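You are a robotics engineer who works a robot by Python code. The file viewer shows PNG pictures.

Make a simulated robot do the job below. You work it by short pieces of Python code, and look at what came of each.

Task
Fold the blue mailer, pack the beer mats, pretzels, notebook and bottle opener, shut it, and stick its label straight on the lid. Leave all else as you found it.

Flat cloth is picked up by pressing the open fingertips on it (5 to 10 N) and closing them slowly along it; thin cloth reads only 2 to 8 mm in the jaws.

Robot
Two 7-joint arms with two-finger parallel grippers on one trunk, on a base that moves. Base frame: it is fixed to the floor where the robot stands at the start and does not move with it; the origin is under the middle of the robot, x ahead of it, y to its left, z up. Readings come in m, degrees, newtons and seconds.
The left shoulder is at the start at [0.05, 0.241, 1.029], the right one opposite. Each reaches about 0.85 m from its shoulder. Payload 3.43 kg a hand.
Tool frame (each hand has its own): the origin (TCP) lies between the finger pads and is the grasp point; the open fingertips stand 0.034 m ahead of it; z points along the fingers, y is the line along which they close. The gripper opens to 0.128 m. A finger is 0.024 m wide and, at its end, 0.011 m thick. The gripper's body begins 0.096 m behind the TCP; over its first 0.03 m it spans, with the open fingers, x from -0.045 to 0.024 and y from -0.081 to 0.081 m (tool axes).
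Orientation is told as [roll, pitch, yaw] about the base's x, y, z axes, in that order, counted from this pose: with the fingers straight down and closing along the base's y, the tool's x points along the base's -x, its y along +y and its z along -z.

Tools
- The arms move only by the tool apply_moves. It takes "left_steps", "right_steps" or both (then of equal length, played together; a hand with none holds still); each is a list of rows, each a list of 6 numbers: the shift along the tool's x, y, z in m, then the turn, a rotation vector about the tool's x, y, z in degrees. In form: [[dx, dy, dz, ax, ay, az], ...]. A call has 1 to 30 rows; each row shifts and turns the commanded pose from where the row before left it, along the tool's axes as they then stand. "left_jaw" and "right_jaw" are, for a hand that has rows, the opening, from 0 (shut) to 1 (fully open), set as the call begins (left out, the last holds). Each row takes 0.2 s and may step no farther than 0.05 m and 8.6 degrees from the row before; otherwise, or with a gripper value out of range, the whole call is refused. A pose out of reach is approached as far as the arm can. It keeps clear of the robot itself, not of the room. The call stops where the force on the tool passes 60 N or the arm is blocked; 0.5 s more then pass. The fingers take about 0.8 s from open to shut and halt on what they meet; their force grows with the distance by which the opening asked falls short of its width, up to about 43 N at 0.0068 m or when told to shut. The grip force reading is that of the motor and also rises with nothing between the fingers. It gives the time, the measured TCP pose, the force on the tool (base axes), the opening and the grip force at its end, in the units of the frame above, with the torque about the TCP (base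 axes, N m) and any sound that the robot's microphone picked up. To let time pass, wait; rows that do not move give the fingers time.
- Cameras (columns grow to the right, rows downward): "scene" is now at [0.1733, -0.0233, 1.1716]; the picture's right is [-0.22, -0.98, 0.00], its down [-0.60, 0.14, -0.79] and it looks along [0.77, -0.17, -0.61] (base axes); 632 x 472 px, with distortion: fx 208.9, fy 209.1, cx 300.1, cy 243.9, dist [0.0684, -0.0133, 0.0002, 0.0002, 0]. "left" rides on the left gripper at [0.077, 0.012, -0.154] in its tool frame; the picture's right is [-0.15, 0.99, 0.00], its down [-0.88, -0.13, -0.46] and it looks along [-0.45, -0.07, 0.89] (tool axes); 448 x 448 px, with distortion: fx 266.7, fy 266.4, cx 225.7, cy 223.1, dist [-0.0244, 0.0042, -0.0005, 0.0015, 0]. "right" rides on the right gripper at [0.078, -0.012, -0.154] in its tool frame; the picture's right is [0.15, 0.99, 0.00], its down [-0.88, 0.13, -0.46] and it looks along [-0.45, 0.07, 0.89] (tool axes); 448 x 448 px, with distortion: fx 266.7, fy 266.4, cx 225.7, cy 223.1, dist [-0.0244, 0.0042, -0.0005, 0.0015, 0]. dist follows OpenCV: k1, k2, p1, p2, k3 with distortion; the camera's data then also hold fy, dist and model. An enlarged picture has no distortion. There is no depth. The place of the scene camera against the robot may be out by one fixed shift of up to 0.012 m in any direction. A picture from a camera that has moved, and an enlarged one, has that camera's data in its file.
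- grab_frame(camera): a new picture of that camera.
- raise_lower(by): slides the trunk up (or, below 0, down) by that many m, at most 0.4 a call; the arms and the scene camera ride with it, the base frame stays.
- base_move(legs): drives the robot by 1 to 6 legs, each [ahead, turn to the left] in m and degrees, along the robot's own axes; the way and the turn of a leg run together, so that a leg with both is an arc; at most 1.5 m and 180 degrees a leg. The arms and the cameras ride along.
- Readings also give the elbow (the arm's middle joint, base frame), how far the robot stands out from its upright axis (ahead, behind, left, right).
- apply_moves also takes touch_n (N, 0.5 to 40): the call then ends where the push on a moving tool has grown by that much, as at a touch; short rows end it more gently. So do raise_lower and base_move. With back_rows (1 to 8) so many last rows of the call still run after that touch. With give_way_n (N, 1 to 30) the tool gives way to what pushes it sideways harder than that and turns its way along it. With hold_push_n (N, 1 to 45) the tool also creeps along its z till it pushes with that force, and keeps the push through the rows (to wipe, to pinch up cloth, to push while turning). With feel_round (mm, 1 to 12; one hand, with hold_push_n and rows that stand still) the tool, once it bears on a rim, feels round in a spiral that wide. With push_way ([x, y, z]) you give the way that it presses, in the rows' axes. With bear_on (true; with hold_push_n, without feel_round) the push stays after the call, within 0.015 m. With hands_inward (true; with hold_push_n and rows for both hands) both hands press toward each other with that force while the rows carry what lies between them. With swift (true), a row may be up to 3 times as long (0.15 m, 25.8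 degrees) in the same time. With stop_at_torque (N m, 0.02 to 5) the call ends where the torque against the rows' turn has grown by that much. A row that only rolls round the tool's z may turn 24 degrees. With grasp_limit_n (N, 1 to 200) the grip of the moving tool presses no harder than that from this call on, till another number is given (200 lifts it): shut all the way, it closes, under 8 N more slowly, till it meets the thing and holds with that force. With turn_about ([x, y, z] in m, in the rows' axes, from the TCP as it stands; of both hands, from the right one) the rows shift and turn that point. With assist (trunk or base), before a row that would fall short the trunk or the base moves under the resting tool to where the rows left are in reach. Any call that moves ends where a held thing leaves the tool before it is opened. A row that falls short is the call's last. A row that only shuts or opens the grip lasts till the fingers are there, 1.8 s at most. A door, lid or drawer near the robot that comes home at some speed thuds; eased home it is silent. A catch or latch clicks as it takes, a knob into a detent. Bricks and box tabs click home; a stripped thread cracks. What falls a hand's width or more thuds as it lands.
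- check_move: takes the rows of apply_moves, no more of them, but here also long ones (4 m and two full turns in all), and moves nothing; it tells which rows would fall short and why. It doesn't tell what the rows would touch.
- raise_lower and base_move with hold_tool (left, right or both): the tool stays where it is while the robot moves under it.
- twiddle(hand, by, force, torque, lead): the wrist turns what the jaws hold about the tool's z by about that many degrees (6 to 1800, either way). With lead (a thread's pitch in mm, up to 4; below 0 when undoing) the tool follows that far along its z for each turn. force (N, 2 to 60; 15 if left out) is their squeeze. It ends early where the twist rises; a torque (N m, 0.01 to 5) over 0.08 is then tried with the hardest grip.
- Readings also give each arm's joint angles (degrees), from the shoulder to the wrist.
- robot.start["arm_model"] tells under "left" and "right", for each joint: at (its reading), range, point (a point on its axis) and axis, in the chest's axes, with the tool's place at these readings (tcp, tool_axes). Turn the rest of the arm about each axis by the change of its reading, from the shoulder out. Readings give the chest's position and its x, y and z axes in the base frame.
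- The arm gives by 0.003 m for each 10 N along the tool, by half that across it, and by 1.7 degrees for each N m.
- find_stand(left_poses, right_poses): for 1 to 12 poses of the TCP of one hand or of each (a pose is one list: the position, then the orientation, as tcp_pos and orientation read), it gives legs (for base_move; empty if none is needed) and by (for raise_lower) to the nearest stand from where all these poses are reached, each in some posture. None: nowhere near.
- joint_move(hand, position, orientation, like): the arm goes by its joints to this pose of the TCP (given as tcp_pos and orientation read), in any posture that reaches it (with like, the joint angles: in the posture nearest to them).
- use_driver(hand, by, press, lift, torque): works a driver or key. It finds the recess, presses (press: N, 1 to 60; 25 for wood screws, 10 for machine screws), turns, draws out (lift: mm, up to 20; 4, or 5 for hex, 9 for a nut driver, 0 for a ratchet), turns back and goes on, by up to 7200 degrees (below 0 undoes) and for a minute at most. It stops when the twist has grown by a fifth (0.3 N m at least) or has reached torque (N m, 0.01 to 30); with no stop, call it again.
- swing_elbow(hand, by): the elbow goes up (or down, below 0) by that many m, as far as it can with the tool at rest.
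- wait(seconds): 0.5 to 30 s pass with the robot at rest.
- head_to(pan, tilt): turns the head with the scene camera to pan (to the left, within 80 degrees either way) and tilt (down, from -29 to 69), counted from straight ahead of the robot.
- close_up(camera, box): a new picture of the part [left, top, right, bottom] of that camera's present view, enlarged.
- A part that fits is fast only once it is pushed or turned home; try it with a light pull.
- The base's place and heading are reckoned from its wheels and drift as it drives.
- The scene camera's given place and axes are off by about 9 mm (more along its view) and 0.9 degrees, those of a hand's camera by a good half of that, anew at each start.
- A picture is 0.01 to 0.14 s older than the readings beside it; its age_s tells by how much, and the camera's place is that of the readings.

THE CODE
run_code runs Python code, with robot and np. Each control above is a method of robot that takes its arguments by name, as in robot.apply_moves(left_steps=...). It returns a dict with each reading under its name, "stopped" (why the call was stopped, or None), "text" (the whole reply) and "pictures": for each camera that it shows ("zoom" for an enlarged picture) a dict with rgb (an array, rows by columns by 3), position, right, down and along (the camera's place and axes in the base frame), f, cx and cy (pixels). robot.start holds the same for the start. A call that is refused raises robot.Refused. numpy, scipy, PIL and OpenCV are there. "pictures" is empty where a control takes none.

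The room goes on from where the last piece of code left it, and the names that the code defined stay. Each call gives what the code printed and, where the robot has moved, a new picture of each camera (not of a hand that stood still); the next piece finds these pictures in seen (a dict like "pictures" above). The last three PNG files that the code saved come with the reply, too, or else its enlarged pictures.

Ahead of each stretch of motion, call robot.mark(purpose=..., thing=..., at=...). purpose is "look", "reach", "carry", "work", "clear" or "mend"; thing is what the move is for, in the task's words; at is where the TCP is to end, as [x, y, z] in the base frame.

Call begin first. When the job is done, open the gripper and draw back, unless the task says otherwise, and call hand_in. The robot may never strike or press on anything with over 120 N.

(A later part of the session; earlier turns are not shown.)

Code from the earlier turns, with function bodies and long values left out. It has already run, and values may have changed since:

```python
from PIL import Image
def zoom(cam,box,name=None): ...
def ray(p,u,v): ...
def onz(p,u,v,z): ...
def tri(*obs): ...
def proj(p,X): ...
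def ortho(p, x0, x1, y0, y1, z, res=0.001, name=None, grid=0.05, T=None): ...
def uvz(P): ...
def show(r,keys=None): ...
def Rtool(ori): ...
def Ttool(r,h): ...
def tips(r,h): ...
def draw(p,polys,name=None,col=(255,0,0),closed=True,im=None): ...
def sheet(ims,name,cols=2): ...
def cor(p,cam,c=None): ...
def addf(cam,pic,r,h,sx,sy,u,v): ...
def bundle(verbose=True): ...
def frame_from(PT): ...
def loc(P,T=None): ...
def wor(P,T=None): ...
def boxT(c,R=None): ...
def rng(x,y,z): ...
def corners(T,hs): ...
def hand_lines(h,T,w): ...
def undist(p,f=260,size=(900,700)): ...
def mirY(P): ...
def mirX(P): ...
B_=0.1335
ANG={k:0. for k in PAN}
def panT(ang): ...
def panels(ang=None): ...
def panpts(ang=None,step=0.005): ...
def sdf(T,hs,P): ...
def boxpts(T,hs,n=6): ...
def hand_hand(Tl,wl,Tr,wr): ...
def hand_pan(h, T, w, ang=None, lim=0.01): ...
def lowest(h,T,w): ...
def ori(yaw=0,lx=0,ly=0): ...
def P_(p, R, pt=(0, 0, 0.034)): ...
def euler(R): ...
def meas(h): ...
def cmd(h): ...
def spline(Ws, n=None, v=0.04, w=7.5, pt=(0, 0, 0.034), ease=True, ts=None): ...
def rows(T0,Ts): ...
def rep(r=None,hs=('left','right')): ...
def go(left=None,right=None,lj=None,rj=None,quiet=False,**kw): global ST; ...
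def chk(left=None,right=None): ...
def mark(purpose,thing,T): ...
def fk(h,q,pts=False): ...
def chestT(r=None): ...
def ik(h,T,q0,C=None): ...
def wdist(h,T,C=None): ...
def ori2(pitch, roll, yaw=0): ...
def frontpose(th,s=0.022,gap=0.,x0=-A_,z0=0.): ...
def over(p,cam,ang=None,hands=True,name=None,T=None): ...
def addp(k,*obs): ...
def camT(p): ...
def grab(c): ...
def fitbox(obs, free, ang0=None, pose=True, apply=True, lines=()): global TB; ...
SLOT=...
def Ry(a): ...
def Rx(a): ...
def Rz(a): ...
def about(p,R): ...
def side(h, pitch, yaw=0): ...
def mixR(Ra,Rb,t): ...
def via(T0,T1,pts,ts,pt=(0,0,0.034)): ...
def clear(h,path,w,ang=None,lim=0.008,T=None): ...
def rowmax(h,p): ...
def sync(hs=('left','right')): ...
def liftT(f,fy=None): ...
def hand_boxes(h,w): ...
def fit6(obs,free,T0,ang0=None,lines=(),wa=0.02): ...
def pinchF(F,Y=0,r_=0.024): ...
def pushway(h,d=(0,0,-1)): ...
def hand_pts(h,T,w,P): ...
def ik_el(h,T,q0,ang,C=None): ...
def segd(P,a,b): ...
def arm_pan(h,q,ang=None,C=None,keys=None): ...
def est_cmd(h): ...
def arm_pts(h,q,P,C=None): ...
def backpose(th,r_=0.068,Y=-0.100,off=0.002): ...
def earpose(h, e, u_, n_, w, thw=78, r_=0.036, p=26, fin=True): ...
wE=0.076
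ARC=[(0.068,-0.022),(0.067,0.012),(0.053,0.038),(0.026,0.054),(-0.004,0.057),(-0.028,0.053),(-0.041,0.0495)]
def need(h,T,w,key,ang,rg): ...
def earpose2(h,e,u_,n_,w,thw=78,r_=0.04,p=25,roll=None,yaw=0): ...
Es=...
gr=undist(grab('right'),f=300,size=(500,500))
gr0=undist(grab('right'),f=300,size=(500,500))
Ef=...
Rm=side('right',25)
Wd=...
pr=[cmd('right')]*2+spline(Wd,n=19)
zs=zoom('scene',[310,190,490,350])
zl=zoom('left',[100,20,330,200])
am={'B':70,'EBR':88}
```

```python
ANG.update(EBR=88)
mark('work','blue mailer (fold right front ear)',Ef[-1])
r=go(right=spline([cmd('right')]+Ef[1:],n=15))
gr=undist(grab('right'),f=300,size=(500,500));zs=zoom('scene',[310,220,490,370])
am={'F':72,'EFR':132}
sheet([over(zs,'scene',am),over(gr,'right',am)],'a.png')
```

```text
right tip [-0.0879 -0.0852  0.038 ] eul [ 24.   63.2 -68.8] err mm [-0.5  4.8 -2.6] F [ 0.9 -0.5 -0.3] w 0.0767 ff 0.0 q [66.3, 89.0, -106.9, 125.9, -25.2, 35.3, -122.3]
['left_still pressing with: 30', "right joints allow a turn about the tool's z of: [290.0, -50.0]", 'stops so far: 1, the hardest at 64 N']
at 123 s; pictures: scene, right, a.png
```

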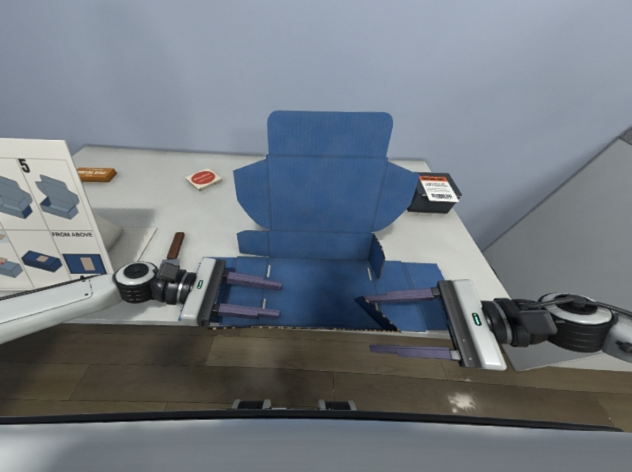

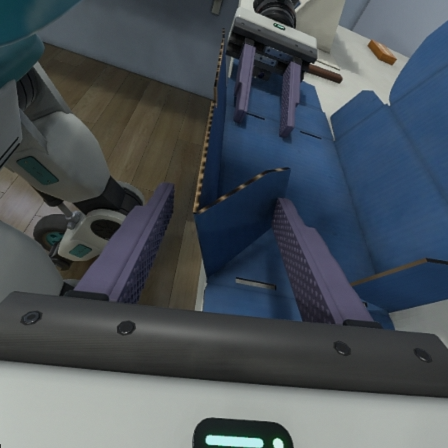

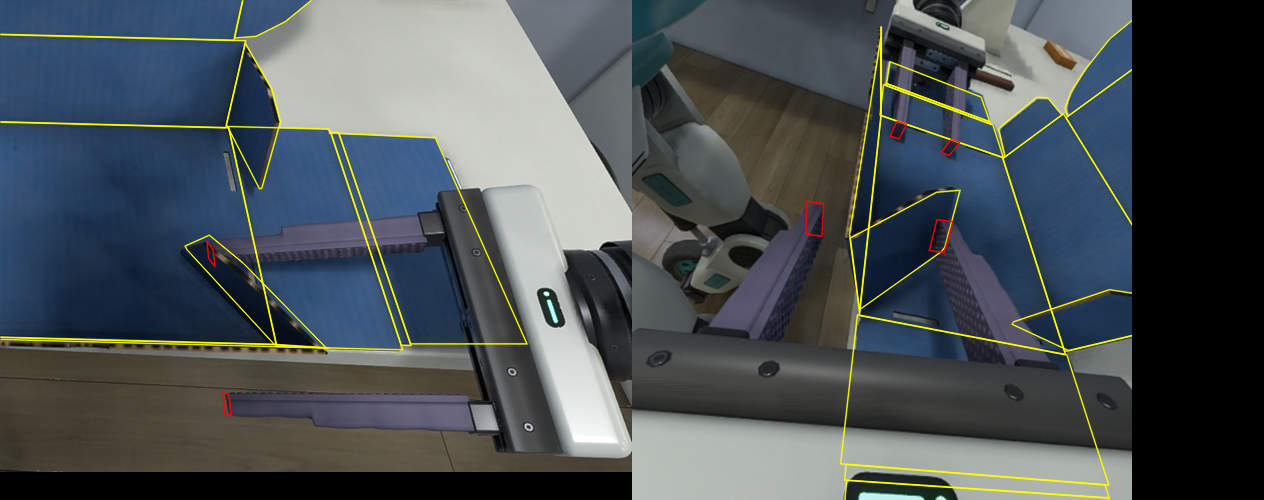

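```python
r=go(right=[cmd('right')],rj=0.014,quiet=True)
cQ=(0.012,0,0.034)
def Rq(h,beta,yaw=90):
    # beta: lean outward; yaw 90: camera inward, 0: camera toward the robot
    s_=1 if h=='left' else -1
    return ori(s_*yaw,0,s_*beta)
Q0=P_((0,-0.3065,0.014),Rq('right',-3),cQ)
Wd=[cmd('right'),earpose2('right',-1,-0.01,0.058,wE,thw=80,roll=9),earpose2('right',-1,0.04,0.062,wE,thw=80,roll=4)]
pr=[cmd('right')]*2+spline(Wd+[P_((-0.05,-0.215,0.05),side('right',32))],n=8)
print(chk(right=pr+[Q0]))
mark('clear','blue mailer (right front ear)',pr[-1])
r=go(right=pr,rj=wE,quiet=True)
pr=spline([cmd('right'),P_((-0.02,-0.28,0.04),Rq('right',25),cQ),Q0],n=11);print(rowmax('right',pr))
mark('reach','blue mailer (right side wall)',Q0)
r=go(right=pr,rj=0)
zs=zoom('scene',[330,200,510,350]);zr=zoom('right',[110,90,340,260])
am={'EFR':87}
sheet([over(zs,'scene',am),over(zr,'right',am),zs['rgb'],zr['rgb']],'a.png')
```

```text
every row is in reach
(np.float64(0.015), np.float64(6.4))
right tip [ 0.     -0.3167  0.0121] eul [  0.6  -2.7 -90.3] err mm [-0.3  1.6 -2.5] F [-0.3  0.7 -0.3] w 0.0001 ff 31.0 q [75.3, 78.4, -82.9, 119.1, -98.5, 86.4, -48.0]
['left_still pressing with: 30', "right joints allow a turn about the tool's z of: [220.0, -120.0]", 'stops so far: 1, the hardest at 64 N']
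at 130 s; pictures: scene, right, a.png
```

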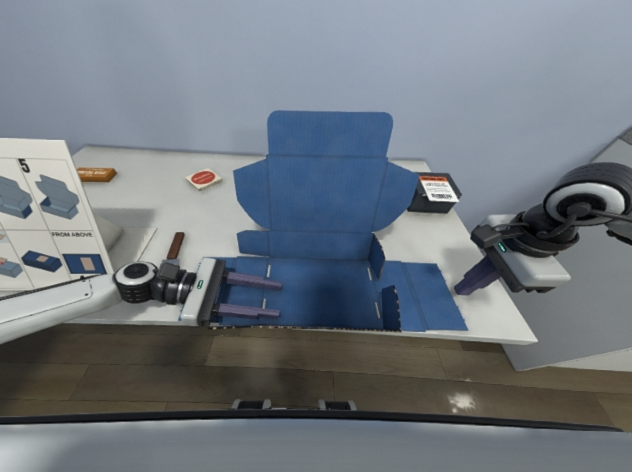

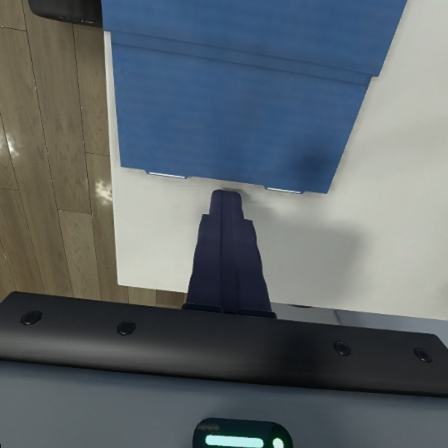

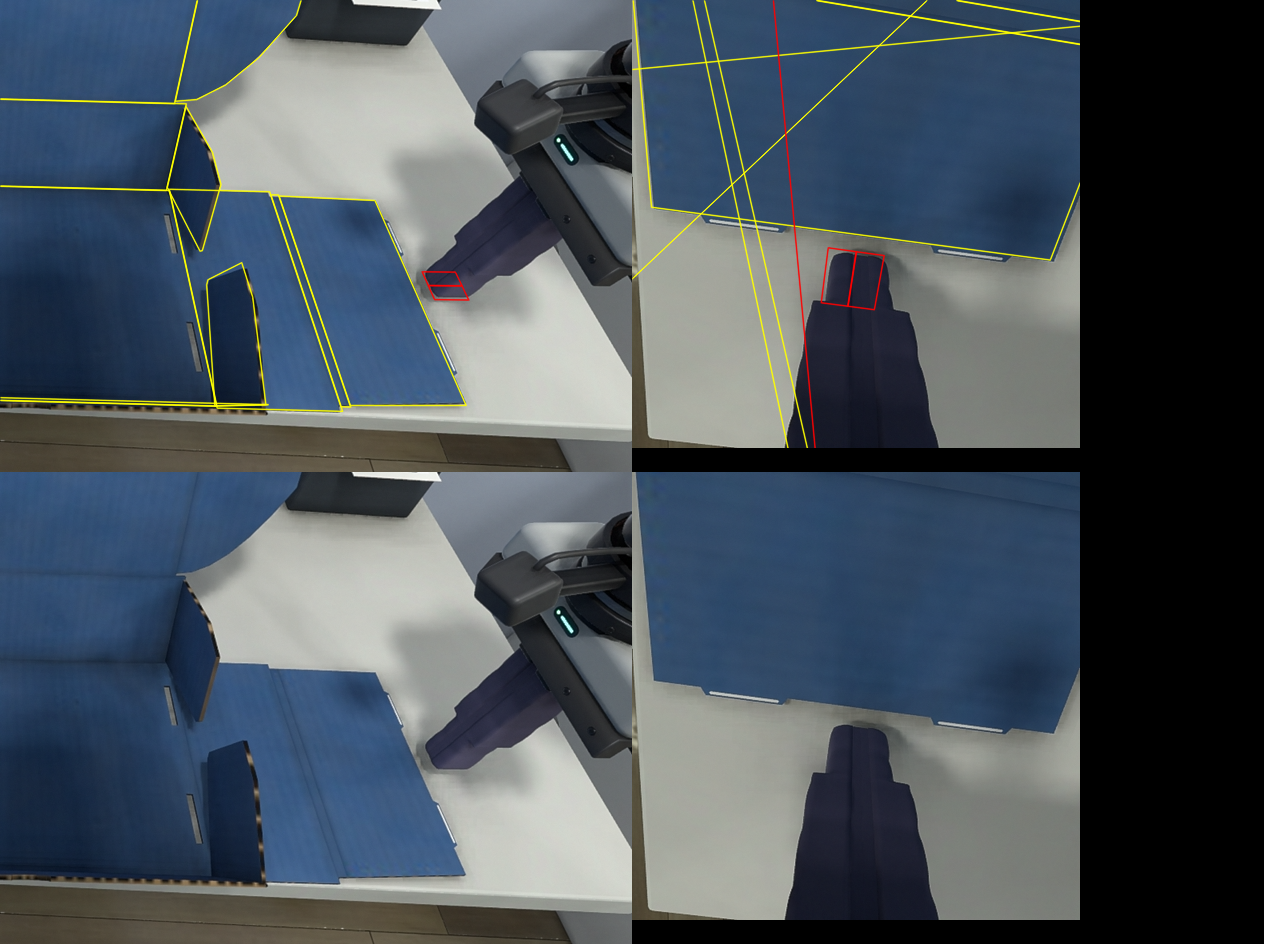

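```python
ANG.update(EFR=86)
Q1=P_((0,-0.3065,-0.0035),Rq('right',-3),cQ);Q2=P_((0,-0.2965,-0.0035),Rq('right',-3),cQ)
mark('work','blue mailer (lift right side wall)',Q2)
r=go(right=spline([cmd('right'),Q1],n=4)+[Q1]*2)
def cpt(h,c): T=meas(h);return (T[:3,3]+T[:3,:3]@np.array(c)).round(4)
print(cpt('right',cQ))
```

```text
right tip [-0.0012 -0.3154 -0.0025] eul [  0.4  -2.6 -90.3] err mm [-1.4  2.9  0.4] F [-1.4 -0.7  5.7] w 0.0001 ff 31.3 q [73.4, 78.0, -83.9, 118.6, -100.0, 84.2, -47.8]
['left_mean force: [0.15, -0.22, 29.75]', 'left_still pressing with: 30', 'right_mean force: [-0.52, -0.9, 6.13]', "right joints allow a turn about the tool's z of: [220.0, -120.0]", 'stops so far: 1, the hardest at 64 N']
[-0.0011 -0.3034 -0.003 ]
at 131 s; pictures: scene, right
```

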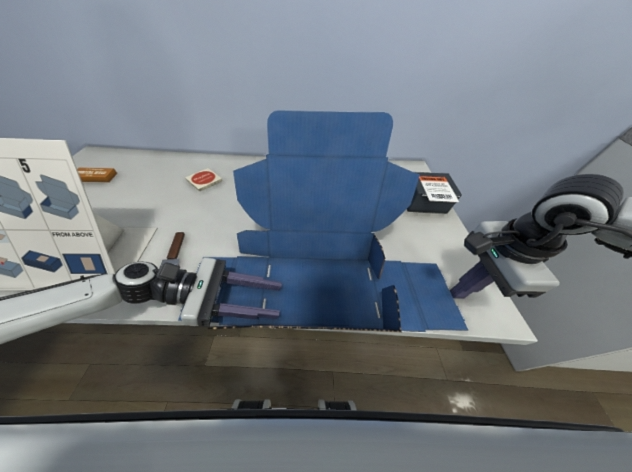

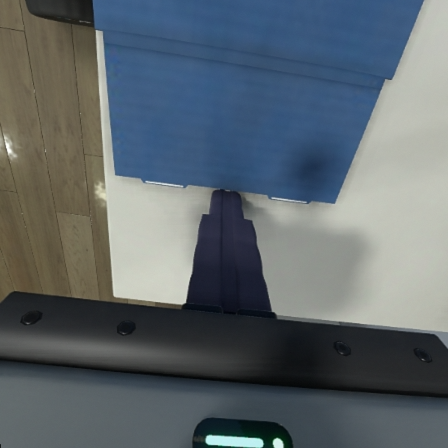

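```python
Q2=P_((0,-0.2965,-0.003),Rq('right',-3),cQ)
r=go(right=spline([cmd('right'),Q2],n=3)+[Q2]*3);print(cpt('right',cQ))
zr=zoom('right',[185,155,270,240],'a.png')
```

```text
right tip [-0.0012 -0.3134 -0.0021] eul [  0.4  -3.5 -90.5] err mm [-1.4 -4.7  0.2] F [ -1.1 -11.1   4.9] w 0.0001 ff 31.1 q [73.5, 77.0, -83.8, 119.2, -101.0, 85.4, -45.9]
['left_mean force: [0.29, 0.11, 30.28]', 'left_still pressing with: 30', 'right_mean force: [2.3, -10.5, 4.8]', "right joints allow a turn about the tool's z of: [210.0, -120.0]", 'stops so far: 1, the hardest at 64 N']
[-0.0011 -0.3015 -0.0029]
at 132 s; pictures: scene, right, a.png
```

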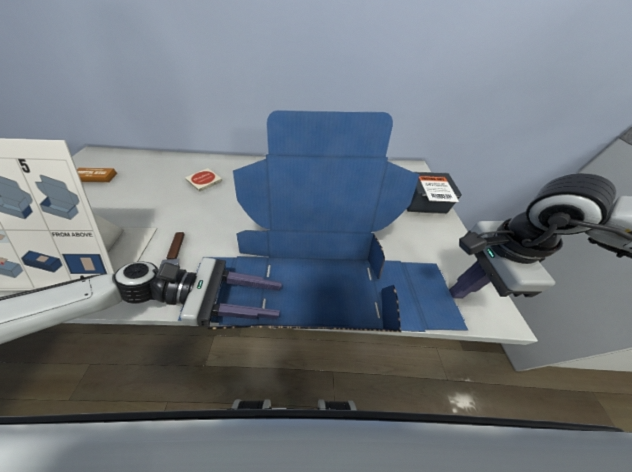

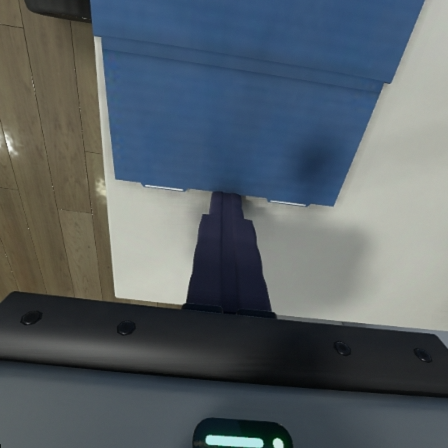

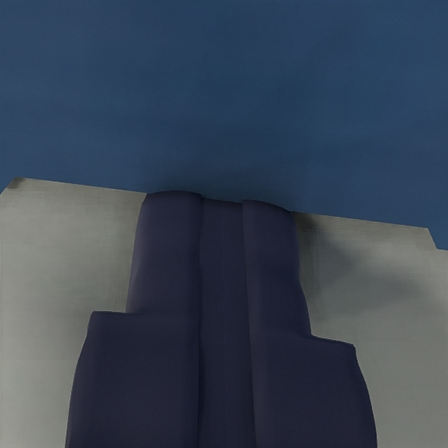

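```python
def sidept(s_,sig,al,rad=0.0785,off=0.0):
    # point on the inner wall, rad from its hinge, off beyond its outer face; returns point, direction, inward normal
    S,M,I=np.radians([sig,sig+al/2,sig+al]);f=lambda a:np.array([0,s_*np.cos(a),np.sin(a)])
    n=np.array([0,-s_*np.sin(I),np.cos(I)])
    return np.array([0,s_*B_,-0.00125])+0.0835*f(S)+0.0065*f(M)+rad*f(I)-(0.00125+off)*n,f(I),n
def liftpose(h,sig,al,beta,pre=0.005,dn=0,rad=0.078,yaw=90,X=0):
    s_=1 if h=='left' else -1;p,d,n=sidept(s_,sig,al,rad,0.0005)
    return P_(p+pre*np.array([0,-s_*np.cos(np.radians(dn)),-np.sin(np.radians(dn))])+[X,0,0],Rq(h,beta,yaw),cQ)
W=[cmd('right')]+[liftpose('right',*a) for a in[(0.5,4,-3,0.005,0),(1,12,-3,0.005,0),(2,24,-1,0.005,8),(3,36,2,0.005,15),(4,46,6,0.005,22)]]
print(np.round([T[:3,3]+T[:3,:3]@cQ for T in W],4))
r=go(right=spline(W,n=11,pt=cQ)+[W[-1]]*2);print(cpt('right',cQ))
def sang(s_,sig,al): k='L' if s_==1 else 'R';return {'S'+k:sig,'M'+k:al/2,'I'+k:al/2}
zs=zoom('scene',[350,210,510,350]);zl=zoom('left',[130,20,300,150])
sheet([over(zs,'scene',sang(-1,4,44)),over(zl,'left',sang(-1,4,44)),zs['rgb'],zl['rgb']],'a.png')
```

```text
[[-0.     -0.2965 -0.003 ]
 [ 0.     -0.2964  0.0041]
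 [ 0.     -0.2948  0.0168]
 [ 0.     -0.2892  0.0352]
 [ 0.     -0.2798  0.0519]
 [ 0.     -0.2694  0.0643]]
right tip [-0.002  -0.2797  0.0627] eul [  0.6   5.9 -90.4] err mm [-2.4  1.7 -0.3] F [ 0.5 -3.4  2. ] w 0.0001 ff 30.5 q [78.1, 79.3, -76.8, 119.8, -87.0, 88.2, -48.6]
['left_mean force: [-0.24, -0.05, 30.23]', 'left_still pressing with: 30', 'right_mean force: [0.9, -3.68, 1.7]', "right joints allow a turn about the tool's z of: [220.0, -120.0]", 'stops so far: 1, the hardest at 64 N']
[-0.0019 -0.2678  0.0639]
at 135 s; pictures: scene, right, a.png
```

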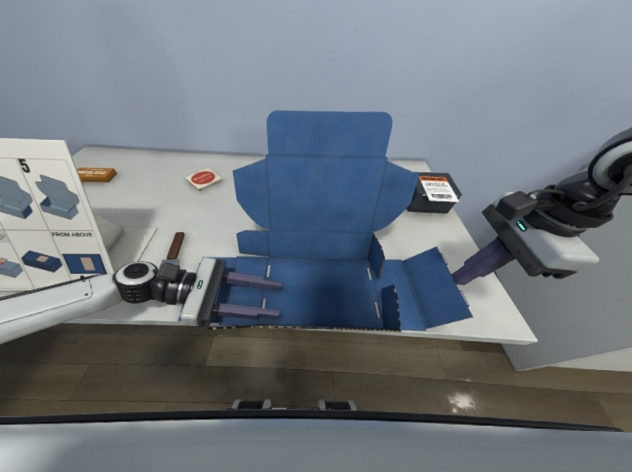

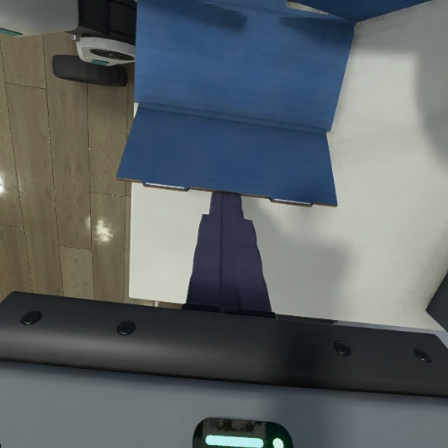

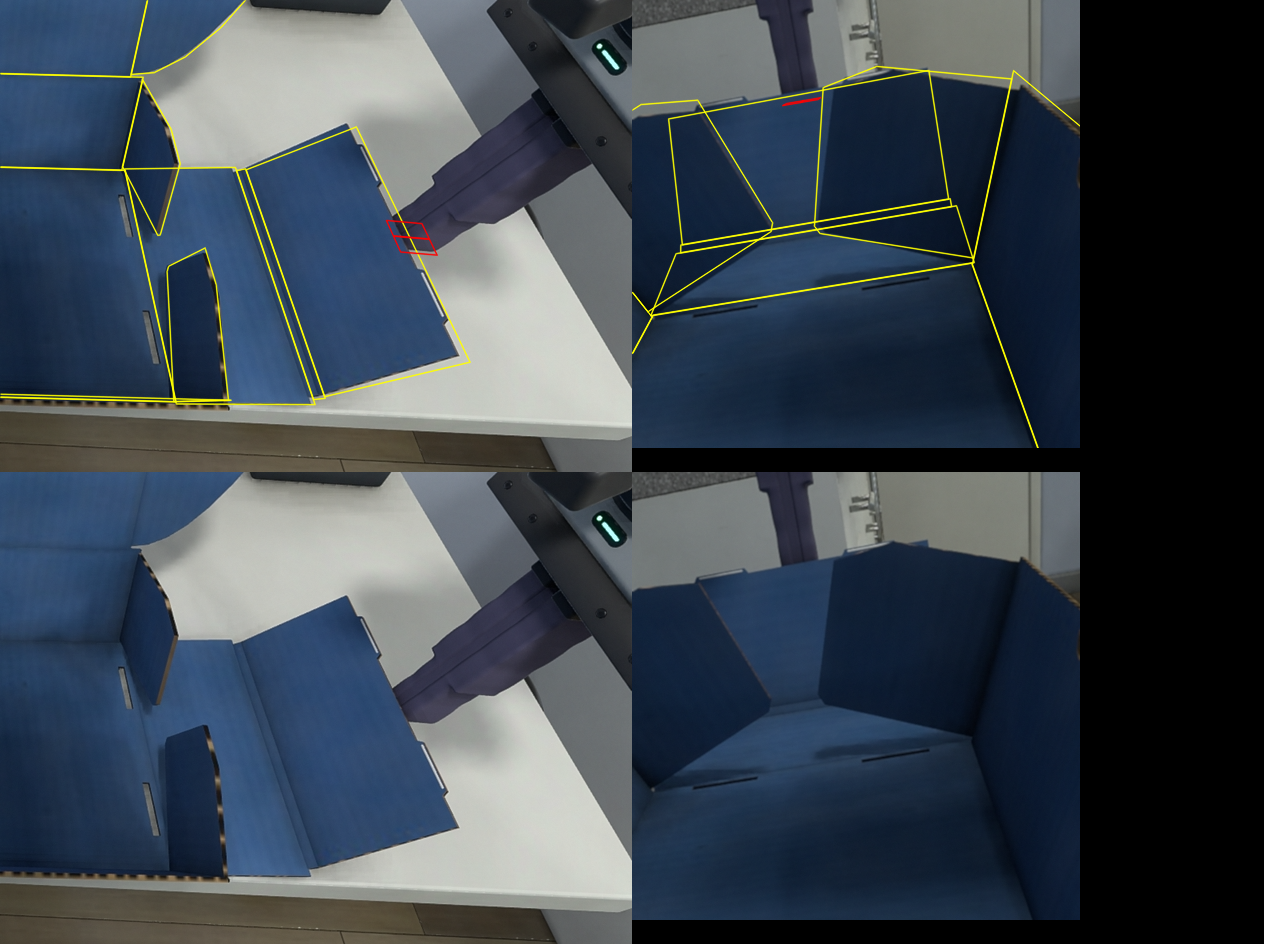

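```python
def facepose(h,sig,al,beta,yaw=90,rad=0.042,pre=0.002,w=0,X=0):
    s_=1 if h=='left' else -1;p,d,n=sidept(s_,sig,al,rad,-pre);R=Rq(h,beta,yaw)
    ax,ay=R[:,0]@n,R[:,1]@n
    inner=np.sign(R[:,1]@[0,-s_,0]) if yaw<45 else 0
    sup=np.array([0.012*np.tanh(ax/0.12),0.011*np.tanh(ay/0.12)+inner*w/2,0.034])
    T=P_(p,R,sup);T[0,3]+=X-(T[:3,3]+T[:3,2]*.034)[0]
    return T
W=[cmd('right')]+[facepose('right',*a) for a in[(3,54,22,90,0.069),(3,58,34,90,0.055),(4,61,36,90,0.044),(13,65,30,90),(25,68,22,85),(37,68,14,68)]]
W3=[facepose('right',*a) for a in[(50,67,7,38),(60,66,3,15),(68,66,0,0)]]
print(np.round([T[:3,3]+T[:3,2]*.034 for T in W+W3],4));print(chk(right=W[1:]+W3))
pr=spline(W,n=18);print(rowmax('right',pr))
mark('work','blue mailer (raise right side wall)',W3[-1])
r=go(right=pr+[W[-1]]*2)
zs=zoom('scene',[340,190,520,350]);zl=zoom('left',[130,0,300,150])
sheet([over(zs,'scene',sang(-1,37,68)),over(zl,'left',sang(-1,37,68)),zs['rgb'],zl['rgb']],'a.png')
```

```text
[[ 0.     -0.2814  0.063 ]
 [ 0.     -0.2706  0.0602]
 [ 0.     -0.2584  0.0483]
 [ 0.     -0.2498  0.0414]
 [ 0.     -0.2378  0.0574]
 [ 0.     -0.2212  0.0768]
 [ 0.     -0.2055  0.0918]
 [ 0.     -0.1841  0.1043]
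 [ 0.     -0.1631  0.1104]
 [ 0.     -0.1448  0.1122]]
every row is in reach
(np.float64(0.016), np.float64(3.9))
right tip [ 0.0004 -0.2042  0.0899] eul [  5.8  12.8 -67.7] err mm [ 0.   1.3 -1.9] F [-0.5 -1.4  0.9] w 0.0001 ff 31.4 q [80.1, 73.9, -75.0, 121.8, -80.5, 85.3, -63.0]
['left_mean force: [-0.18, -0.19, 30.58]', 'left_still pressing with: 30', 'right_mean force: [0.68, -0.98, -0.18]', "right joints allow a turn about the tool's z of: [230.0, -110.0]", 'stops so far: 1, the hardest at 64 N']
at 139 s; pictures: scene, right, a.png
```

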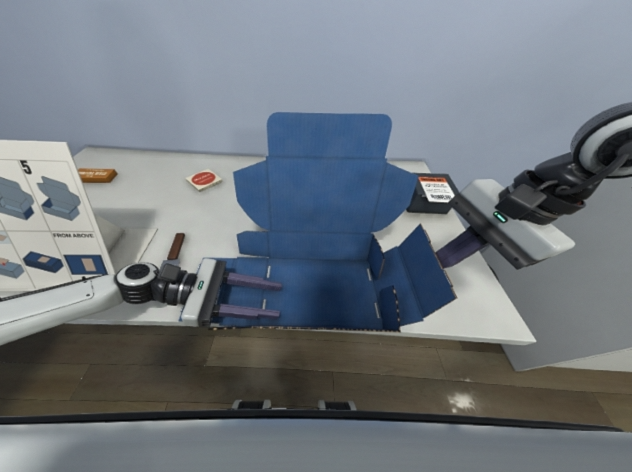

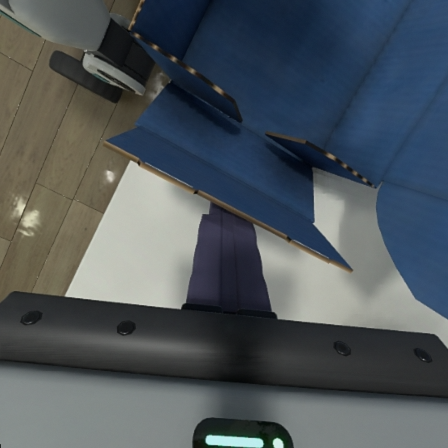

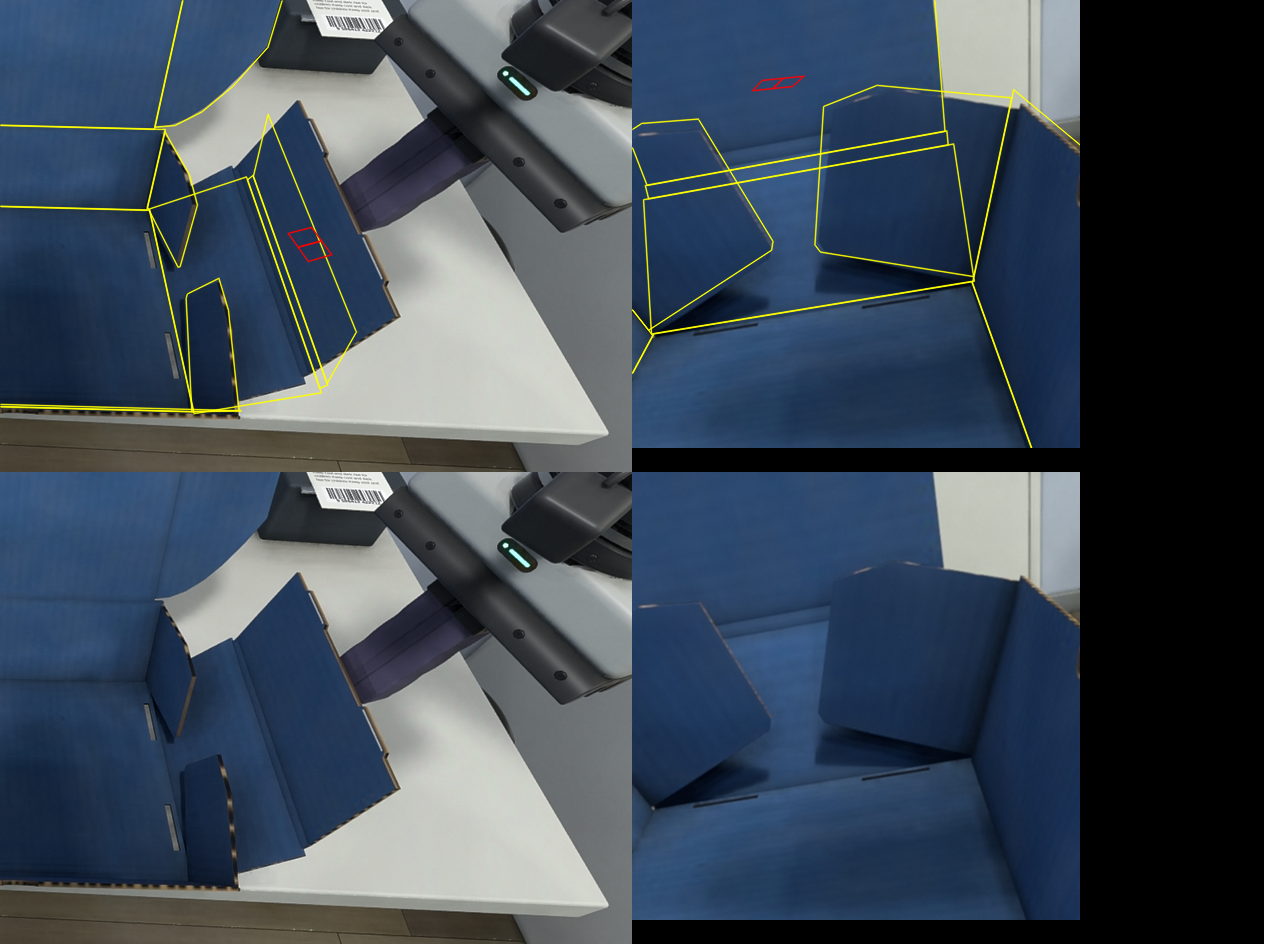

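```python
obs=[('scene',zs,u,v,k,xy) for u,v,k,xy in [(298,101,'IR',(.082,-.302)),(398,316,'IR',(-.082,-.302)),(304,383,'SR',(-.088,-.217)),(232,167,'SR',(.088,-.217)),(148,232,'base',SLOT['BRf']),(153,268,'base',SLOT['BRn']),(168,333,'base',SLOT['FRf']),(176,378,'base',SLOT['FRn'])]]
fitbox(obs,['SR','MR+IR'],sang(-1,47,38),apply=False)
W=[cmd('right')]+[facepose('right',*a) for a in[(57,38,9,42,0.036),(65,39,4,17,0.042),(71,40,0,0,0.045)]]
wP=0.062
W4=[facepose('right',sg,al,0,0,0.045,w=wP) for sg,al in[(89,46),(90,65),(90,85)]]
print(np.round([T[:3,3]+T[:3,2]*.034 for T in W+W4],4));print(chk(right=W[1:]+W4))
```

```text
shift [ 0.001   0.0005 -0.434 ] {'SR': np.float64(54.1), 'MR+IR': np.float64(14.3)} res mm [ 0.2 -4.1 -0.2  1.4  0.4 -0.1  0.6 -3.3 -1.4 -0.1  0.6 -0.3 -1.   0.4 -0.   0.8]
[[-0.     -0.2055  0.0918]
 [ 0.     -0.1927  0.1083]
 [ 0.     -0.1724  0.1205]
 [ 0.     -0.1547  0.1259]
 [ 0.     -0.1422  0.1196]
 [ 0.     -0.1309  0.1061]
 [ 0.     -0.122   0.0902]]
every row is in reach
at 139 s; pictures: scene
```

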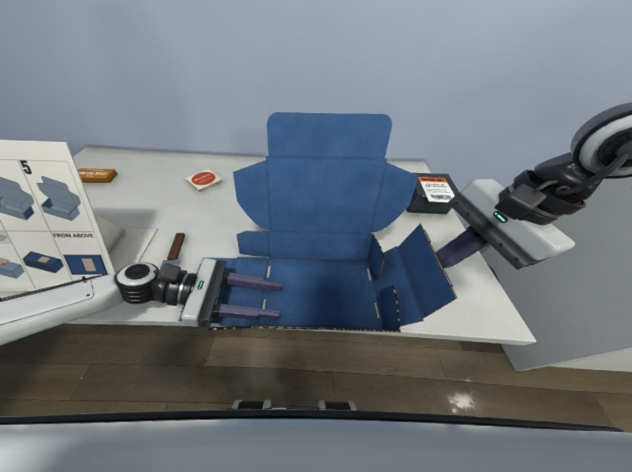

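```python
W=[cmd('right')]+[facepose('right',*a) for a in[(62,31,9,42,0.031),(69,32,4,17,0.040),(74,33,0,0,0.045)]]
r=go(right=spline(W,n=11),quiet=True)
T4=facepose('right',89,50,0,0,0.047,w=wP)
mark('work','blue mailer (roll right side wall over)',T4)
r=go(right=spline([cmd('right'),T4],n=5)+[T4]*2,rj=wP)
zs=zoom('scene',[320,170,520,350]);zl=zoom('left',[130,0,300,150])
sheet([over(zs,'scene',sang(-1,90,48)),over(zl,'left',sang(-1,90,48)),zs['rgb'],zl['rgb']],'a.png')
```

```text
right tip [-0.0005 -0.1359  0.1182] eul [ 0.2 -0.7 -0.2] err mm [-0.9  2.4 -0.2] F [ 0.6 -1.2  1.4] w 0.0621 ff 0.0 q [91.2, 50.7, -79.2, 122.3, -83.5, 99.3, -106.8]
['left_mean force: [-0.19, -0.3, 30.75]', 'left_still pressing with: 30', 'right_mean force: [1.84, -1.3, 1.59]', "right joints allow a turn about the tool's z of: [280.0, -60.0]", 'stops so far: 1, the hardest at 64 N']
at 144 s; pictures: scene, right, a.png
```

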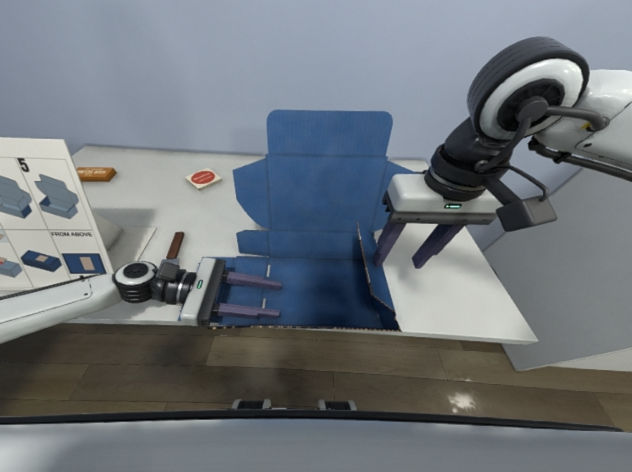

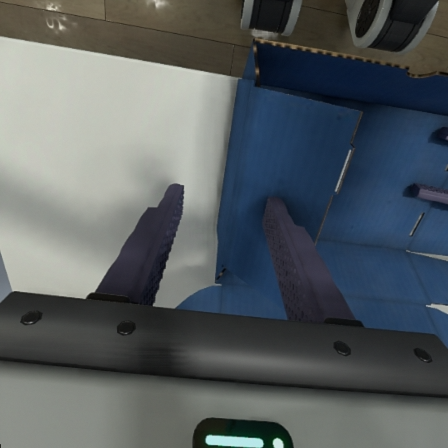

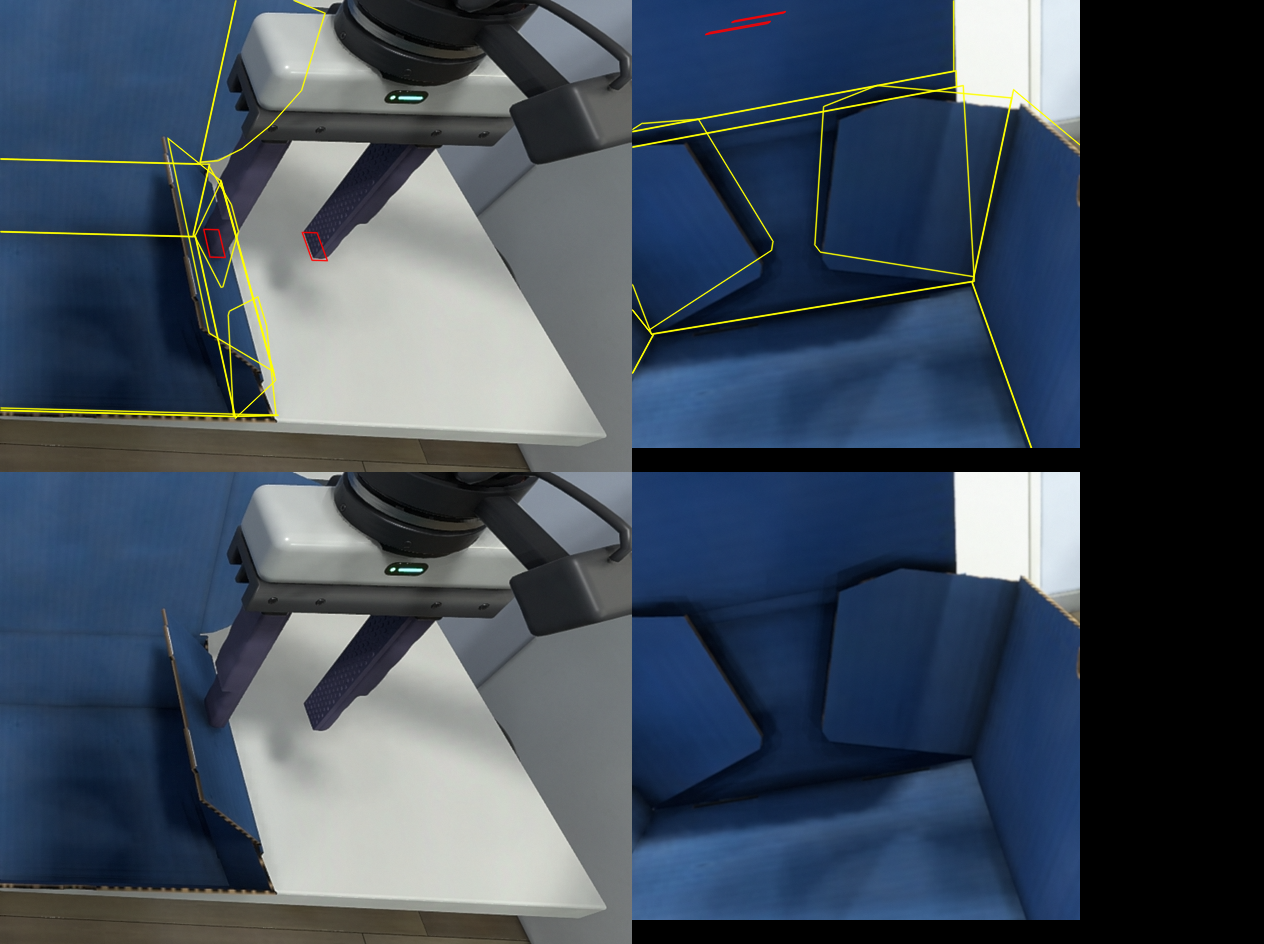

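```python
def tipP(h,y,z,X=0):
    s_=1 if h=='left' else -1
    return P_((X,s_*y,z),ori())
W=[cmd('right')]+[tipP('right',*a) for a in[(0.131,0.106),(0.123,0.091),(0.117,0.078),(0.113,0.068)]]
r=go(right=spline(W,n=8)+[W[-1]]*2)
zs=zoom('scene',[300,190,500,350]);zl=zoom('left',[130,0,300,150])
am={**sang(-1,90,112),'F':85,'B':84}
sheet([over(zs,'scene',am),over(zl,'left',am),zs['rgb'],zl['rgb']],'a.png')
```

```text
STOPPED stopped in row 10 (right hand): the force on the tool passed its limit at 61 N (the readings are from after the stop); the commanded pose is now the measured one
right tip [ 0.0027 -0.1149  0.0921] eul [ 2.7 -0.2  0.3] err mm [0. 0. 0.] F [ 0.7 -2.4  5.6] w 0.0626 ff 0.1 q [87.3, 49.2, -79.8, 121.6, -86.5, 95.1, -106.8]
['left_mean force: [0.86, 0.59, 28.95]', 'right_mean force: [-1.21, -26.42, 53.99]', "right joints allow a turn about the tool's z of: [270.0, -60.0]", 'stops so far: 2, the hardest at 64 N', 'stopped in row 10 (right hand): the force on the tool passed its limit at 61 N (the readings are from after the stop); the commanded pose is now the measured one']
at 146 s; hardest force stop 61 N; pictures: scene, right, a.png
```

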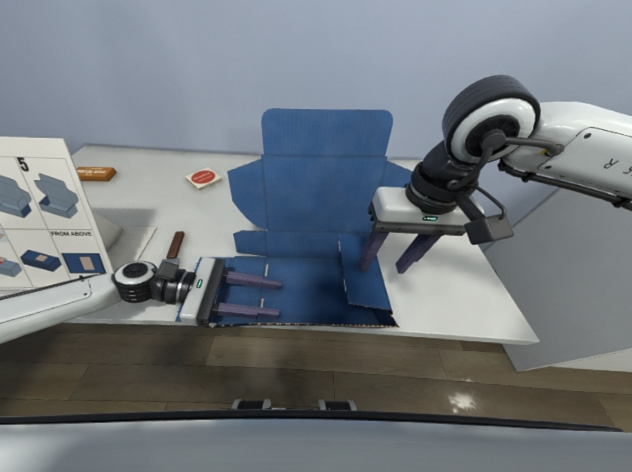

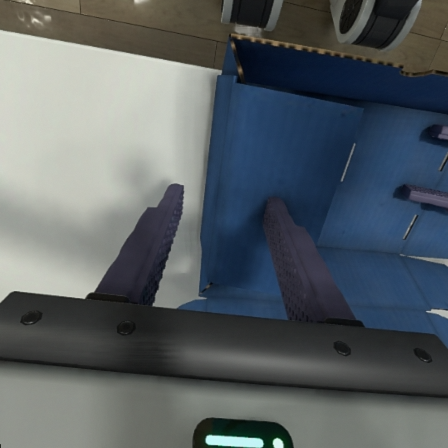

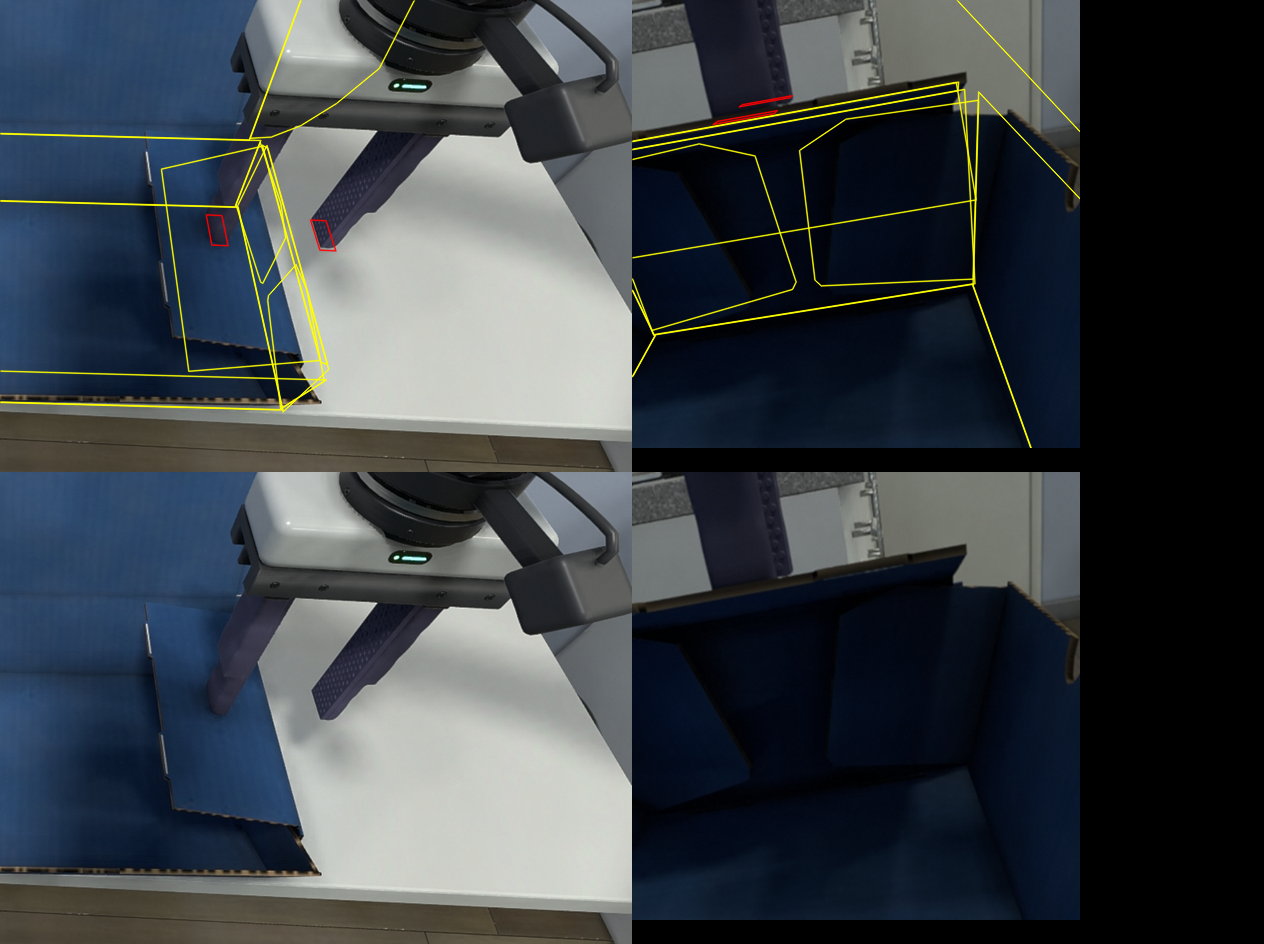

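```python
sync(['right'])
zs=zoom('scene',[225,100,445,345],'a.png');zl=zoom('left',[70,0,330,200]);zr=zoom('right',[190,20,448,320],'c.png')
im=zl['rgb'].astype(float)/255;Image.fromarray((np.clip(im**0.55*1.15,0,1)*255).astype(np.uint8)).resize((896,896),Image.BICUBIC).save('b.png');rep()
```

```text
STOPPED stopped in row 10 (right hand): the force on the tool passed its limit at 61 N (the readings are from after the stop); the commanded pose is now the measured one
left tip [-0.0338  0.0917  0.0118] eul [ 0.8 74.4 91. ] err mm [ 0.9 -0.6  0.4] F [ 0.1 -0.   2.6] w 0.0539 ff 0.1 q [37.1, 60.6, -73.3, 109.7, 144.7, -37.6, 78.7]
right tip [ 0.0027 -0.1149  0.0921] eul [ 2.7 -0.2  0.3] err mm [0. 0. 0.] F [ 0.7 -2.4  5.6] w 0.0626 ff 0.1 q [87.3, 49.2, -79.8, 121.6, -86.5, 95.1, -106.8]
['left_mean force: [0.86, 0.59, 28.95]', 'right_mean force: [-1.21, -26.42, 53.99]', "right joints allow a turn about the tool's z of: [270.0, -60.0]", 'stops so far: 2, the hardest at 64 N', 'stopped in row 10 (right hand): the force on the tool passed its limit at 61 N (the readings are from after the stop); the commanded pose is now the measured one']
at 146 s; pictures: a.png, c.png, b.png
```

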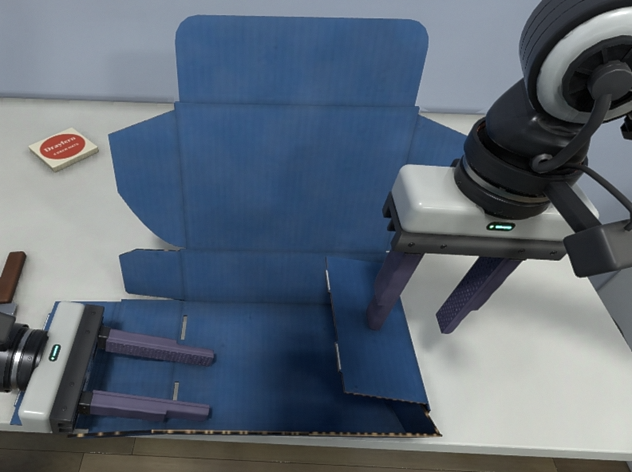

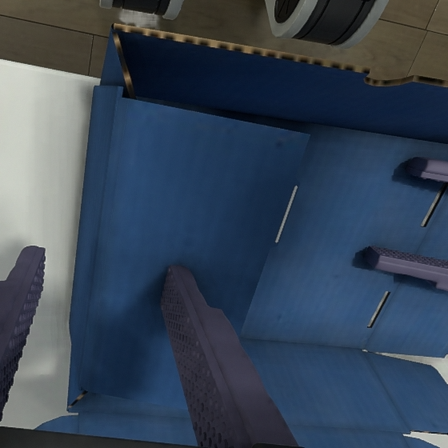

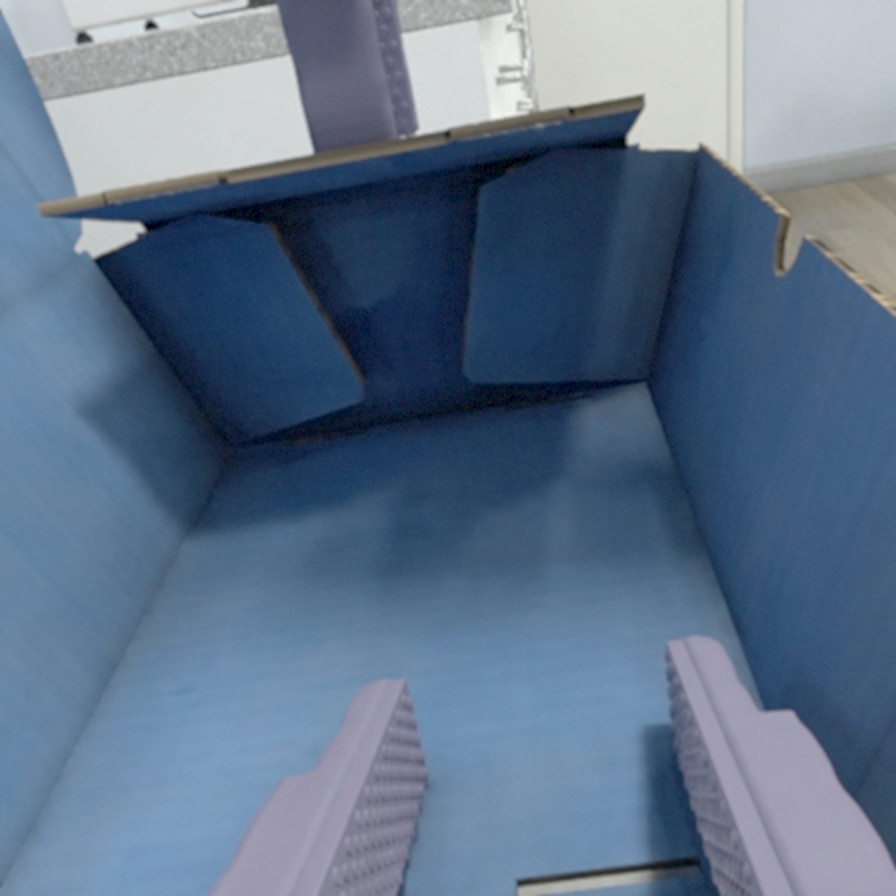

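```python
obs=[('left',zl,u/2,v/2,k,xy) for u,v,k,xy in [(464,372,'EFR',(-.093,-.214)),(479,186,'EFR',(-.151,-.214)),(550,149,'EFR',(-.162,-.191)),(361,388,'EBR',(.093,-.214)),(268,222,'EBR',(.151,-.214)),(195,212,'EBR',(.162,-.191)),(701,147,'F',(-.169,-.131)),(648,380,'base',(-.0855,-.130)),(230,446,'base',(.0855,-.130)),(90,254,'B',(.168,-.131)),(643,103,'IR',(-.082,-.302)),(42,210,'IR',(.082,-.302))]]
obs+=[('scene',zs,u,v,k,xy) for u,v,k,xy in [(185,315,'base',SLOT['BLf']),(183,340,'base',SLOT['BLn']),(177,381,'base',SLOT['FLf']),(326,257,'IR',(.082,-.302)),(344,391,'IR',(-.082,-.302)),(441,435,'F',(-.169,-.131)),(174,102,'Lid',(.337,.122)),(420,107,'Lid',(.337,-.122)),(183,249,'Lid',(.168,.124))]]
obs+=[('right',zr,u,v,k,xy) for u,v,k,xy in [(113,26,'F',(-.169,-.131)),(310,133,'IR',(-.082,-.302)),(243,336,'IR',(.082,-.302)),(94,86,'SR',(-.088,-.217)),(387,292,'base',SLOT['BLn']),(370,327,'base',SLOT['BLf'])]]
fitbox(obs,['F','B','Lid','EFR','EBR','SR','MR','IR'],{**sang(-1,95,80),'EFR':110,'EBR':115})
P=panels();print(P['EFR'],P['EBR'],P['IR'],P['MR'])
sheet([over(zs,'scene'),over(zl,'left'),over(zr,'right')],'a.png')
```

```text
shift [0.0024 0.006  0.4057] {'F': np.float64(74.3), 'B': np.float64(75.2), 'Lid': np.float64(-3.0), 'EFR': np.float64(120.6), 'EBR': np.float64(119.7), 'SR': np.float64(94.7), 'MR': np.float64(74.1), 'IR': np.float64(0.9)} res mm [  0.7   1.2   0.4  -2.5  -1.2  -3.4  -0.2   2.2  -1.2  -1.    1.6  -3.2  -1.5  -9.3  -1.9  -0.5  -0.3  -0.2  -1.3  -7.6   1.   -1.1  -3.2   0.6
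  -0.1   0.1  -1.6  -1.9  -1.2   0.8  -0.2   0.6  -0.2   4.2   0.7  -0.2   0.5   0.1  -0.1   0.5   1.8   0.6  -0.3  -0.8  -1.5  -2.1 -23.3  50.9
  10.8  -1.6   2.5   1.6   0.4   2. ]
[[-0.0876 -0.131   0.0032]
 [-0.0213 -0.0903  0.0218]
 [-0.0196 -0.0888  0.0254]
 [-0.0353 -0.0888  0.0812]
 [-0.0573 -0.1005  0.0865]
 [-0.1081 -0.131   0.0764]] [[ 0.0875 -0.131   0.0032]
 [ 0.0204 -0.0913  0.021 ]
 [ 0.0186 -0.0898  0.0246]
 [ 0.0335 -0.0898  0.0806]
 [ 0.0556 -0.1012  0.0861]
 [ 0.107  -0.131   0.0767]] [[ 0.084  -0.1203  0.0845]
 [ 0.082  -0.0431  0.0984]
 [-0.082  -0.0431  0.0984]
 [-0.084  -0.1203  0.0845]] [[ 0.085  -0.1267  0.0832]
 [ 0.085  -0.1203  0.0845]
 [-0.085  -0.1203  0.0845]
 [-0.085  -0.1267  0.0832]]
at 146 s; pictures: a.png
```

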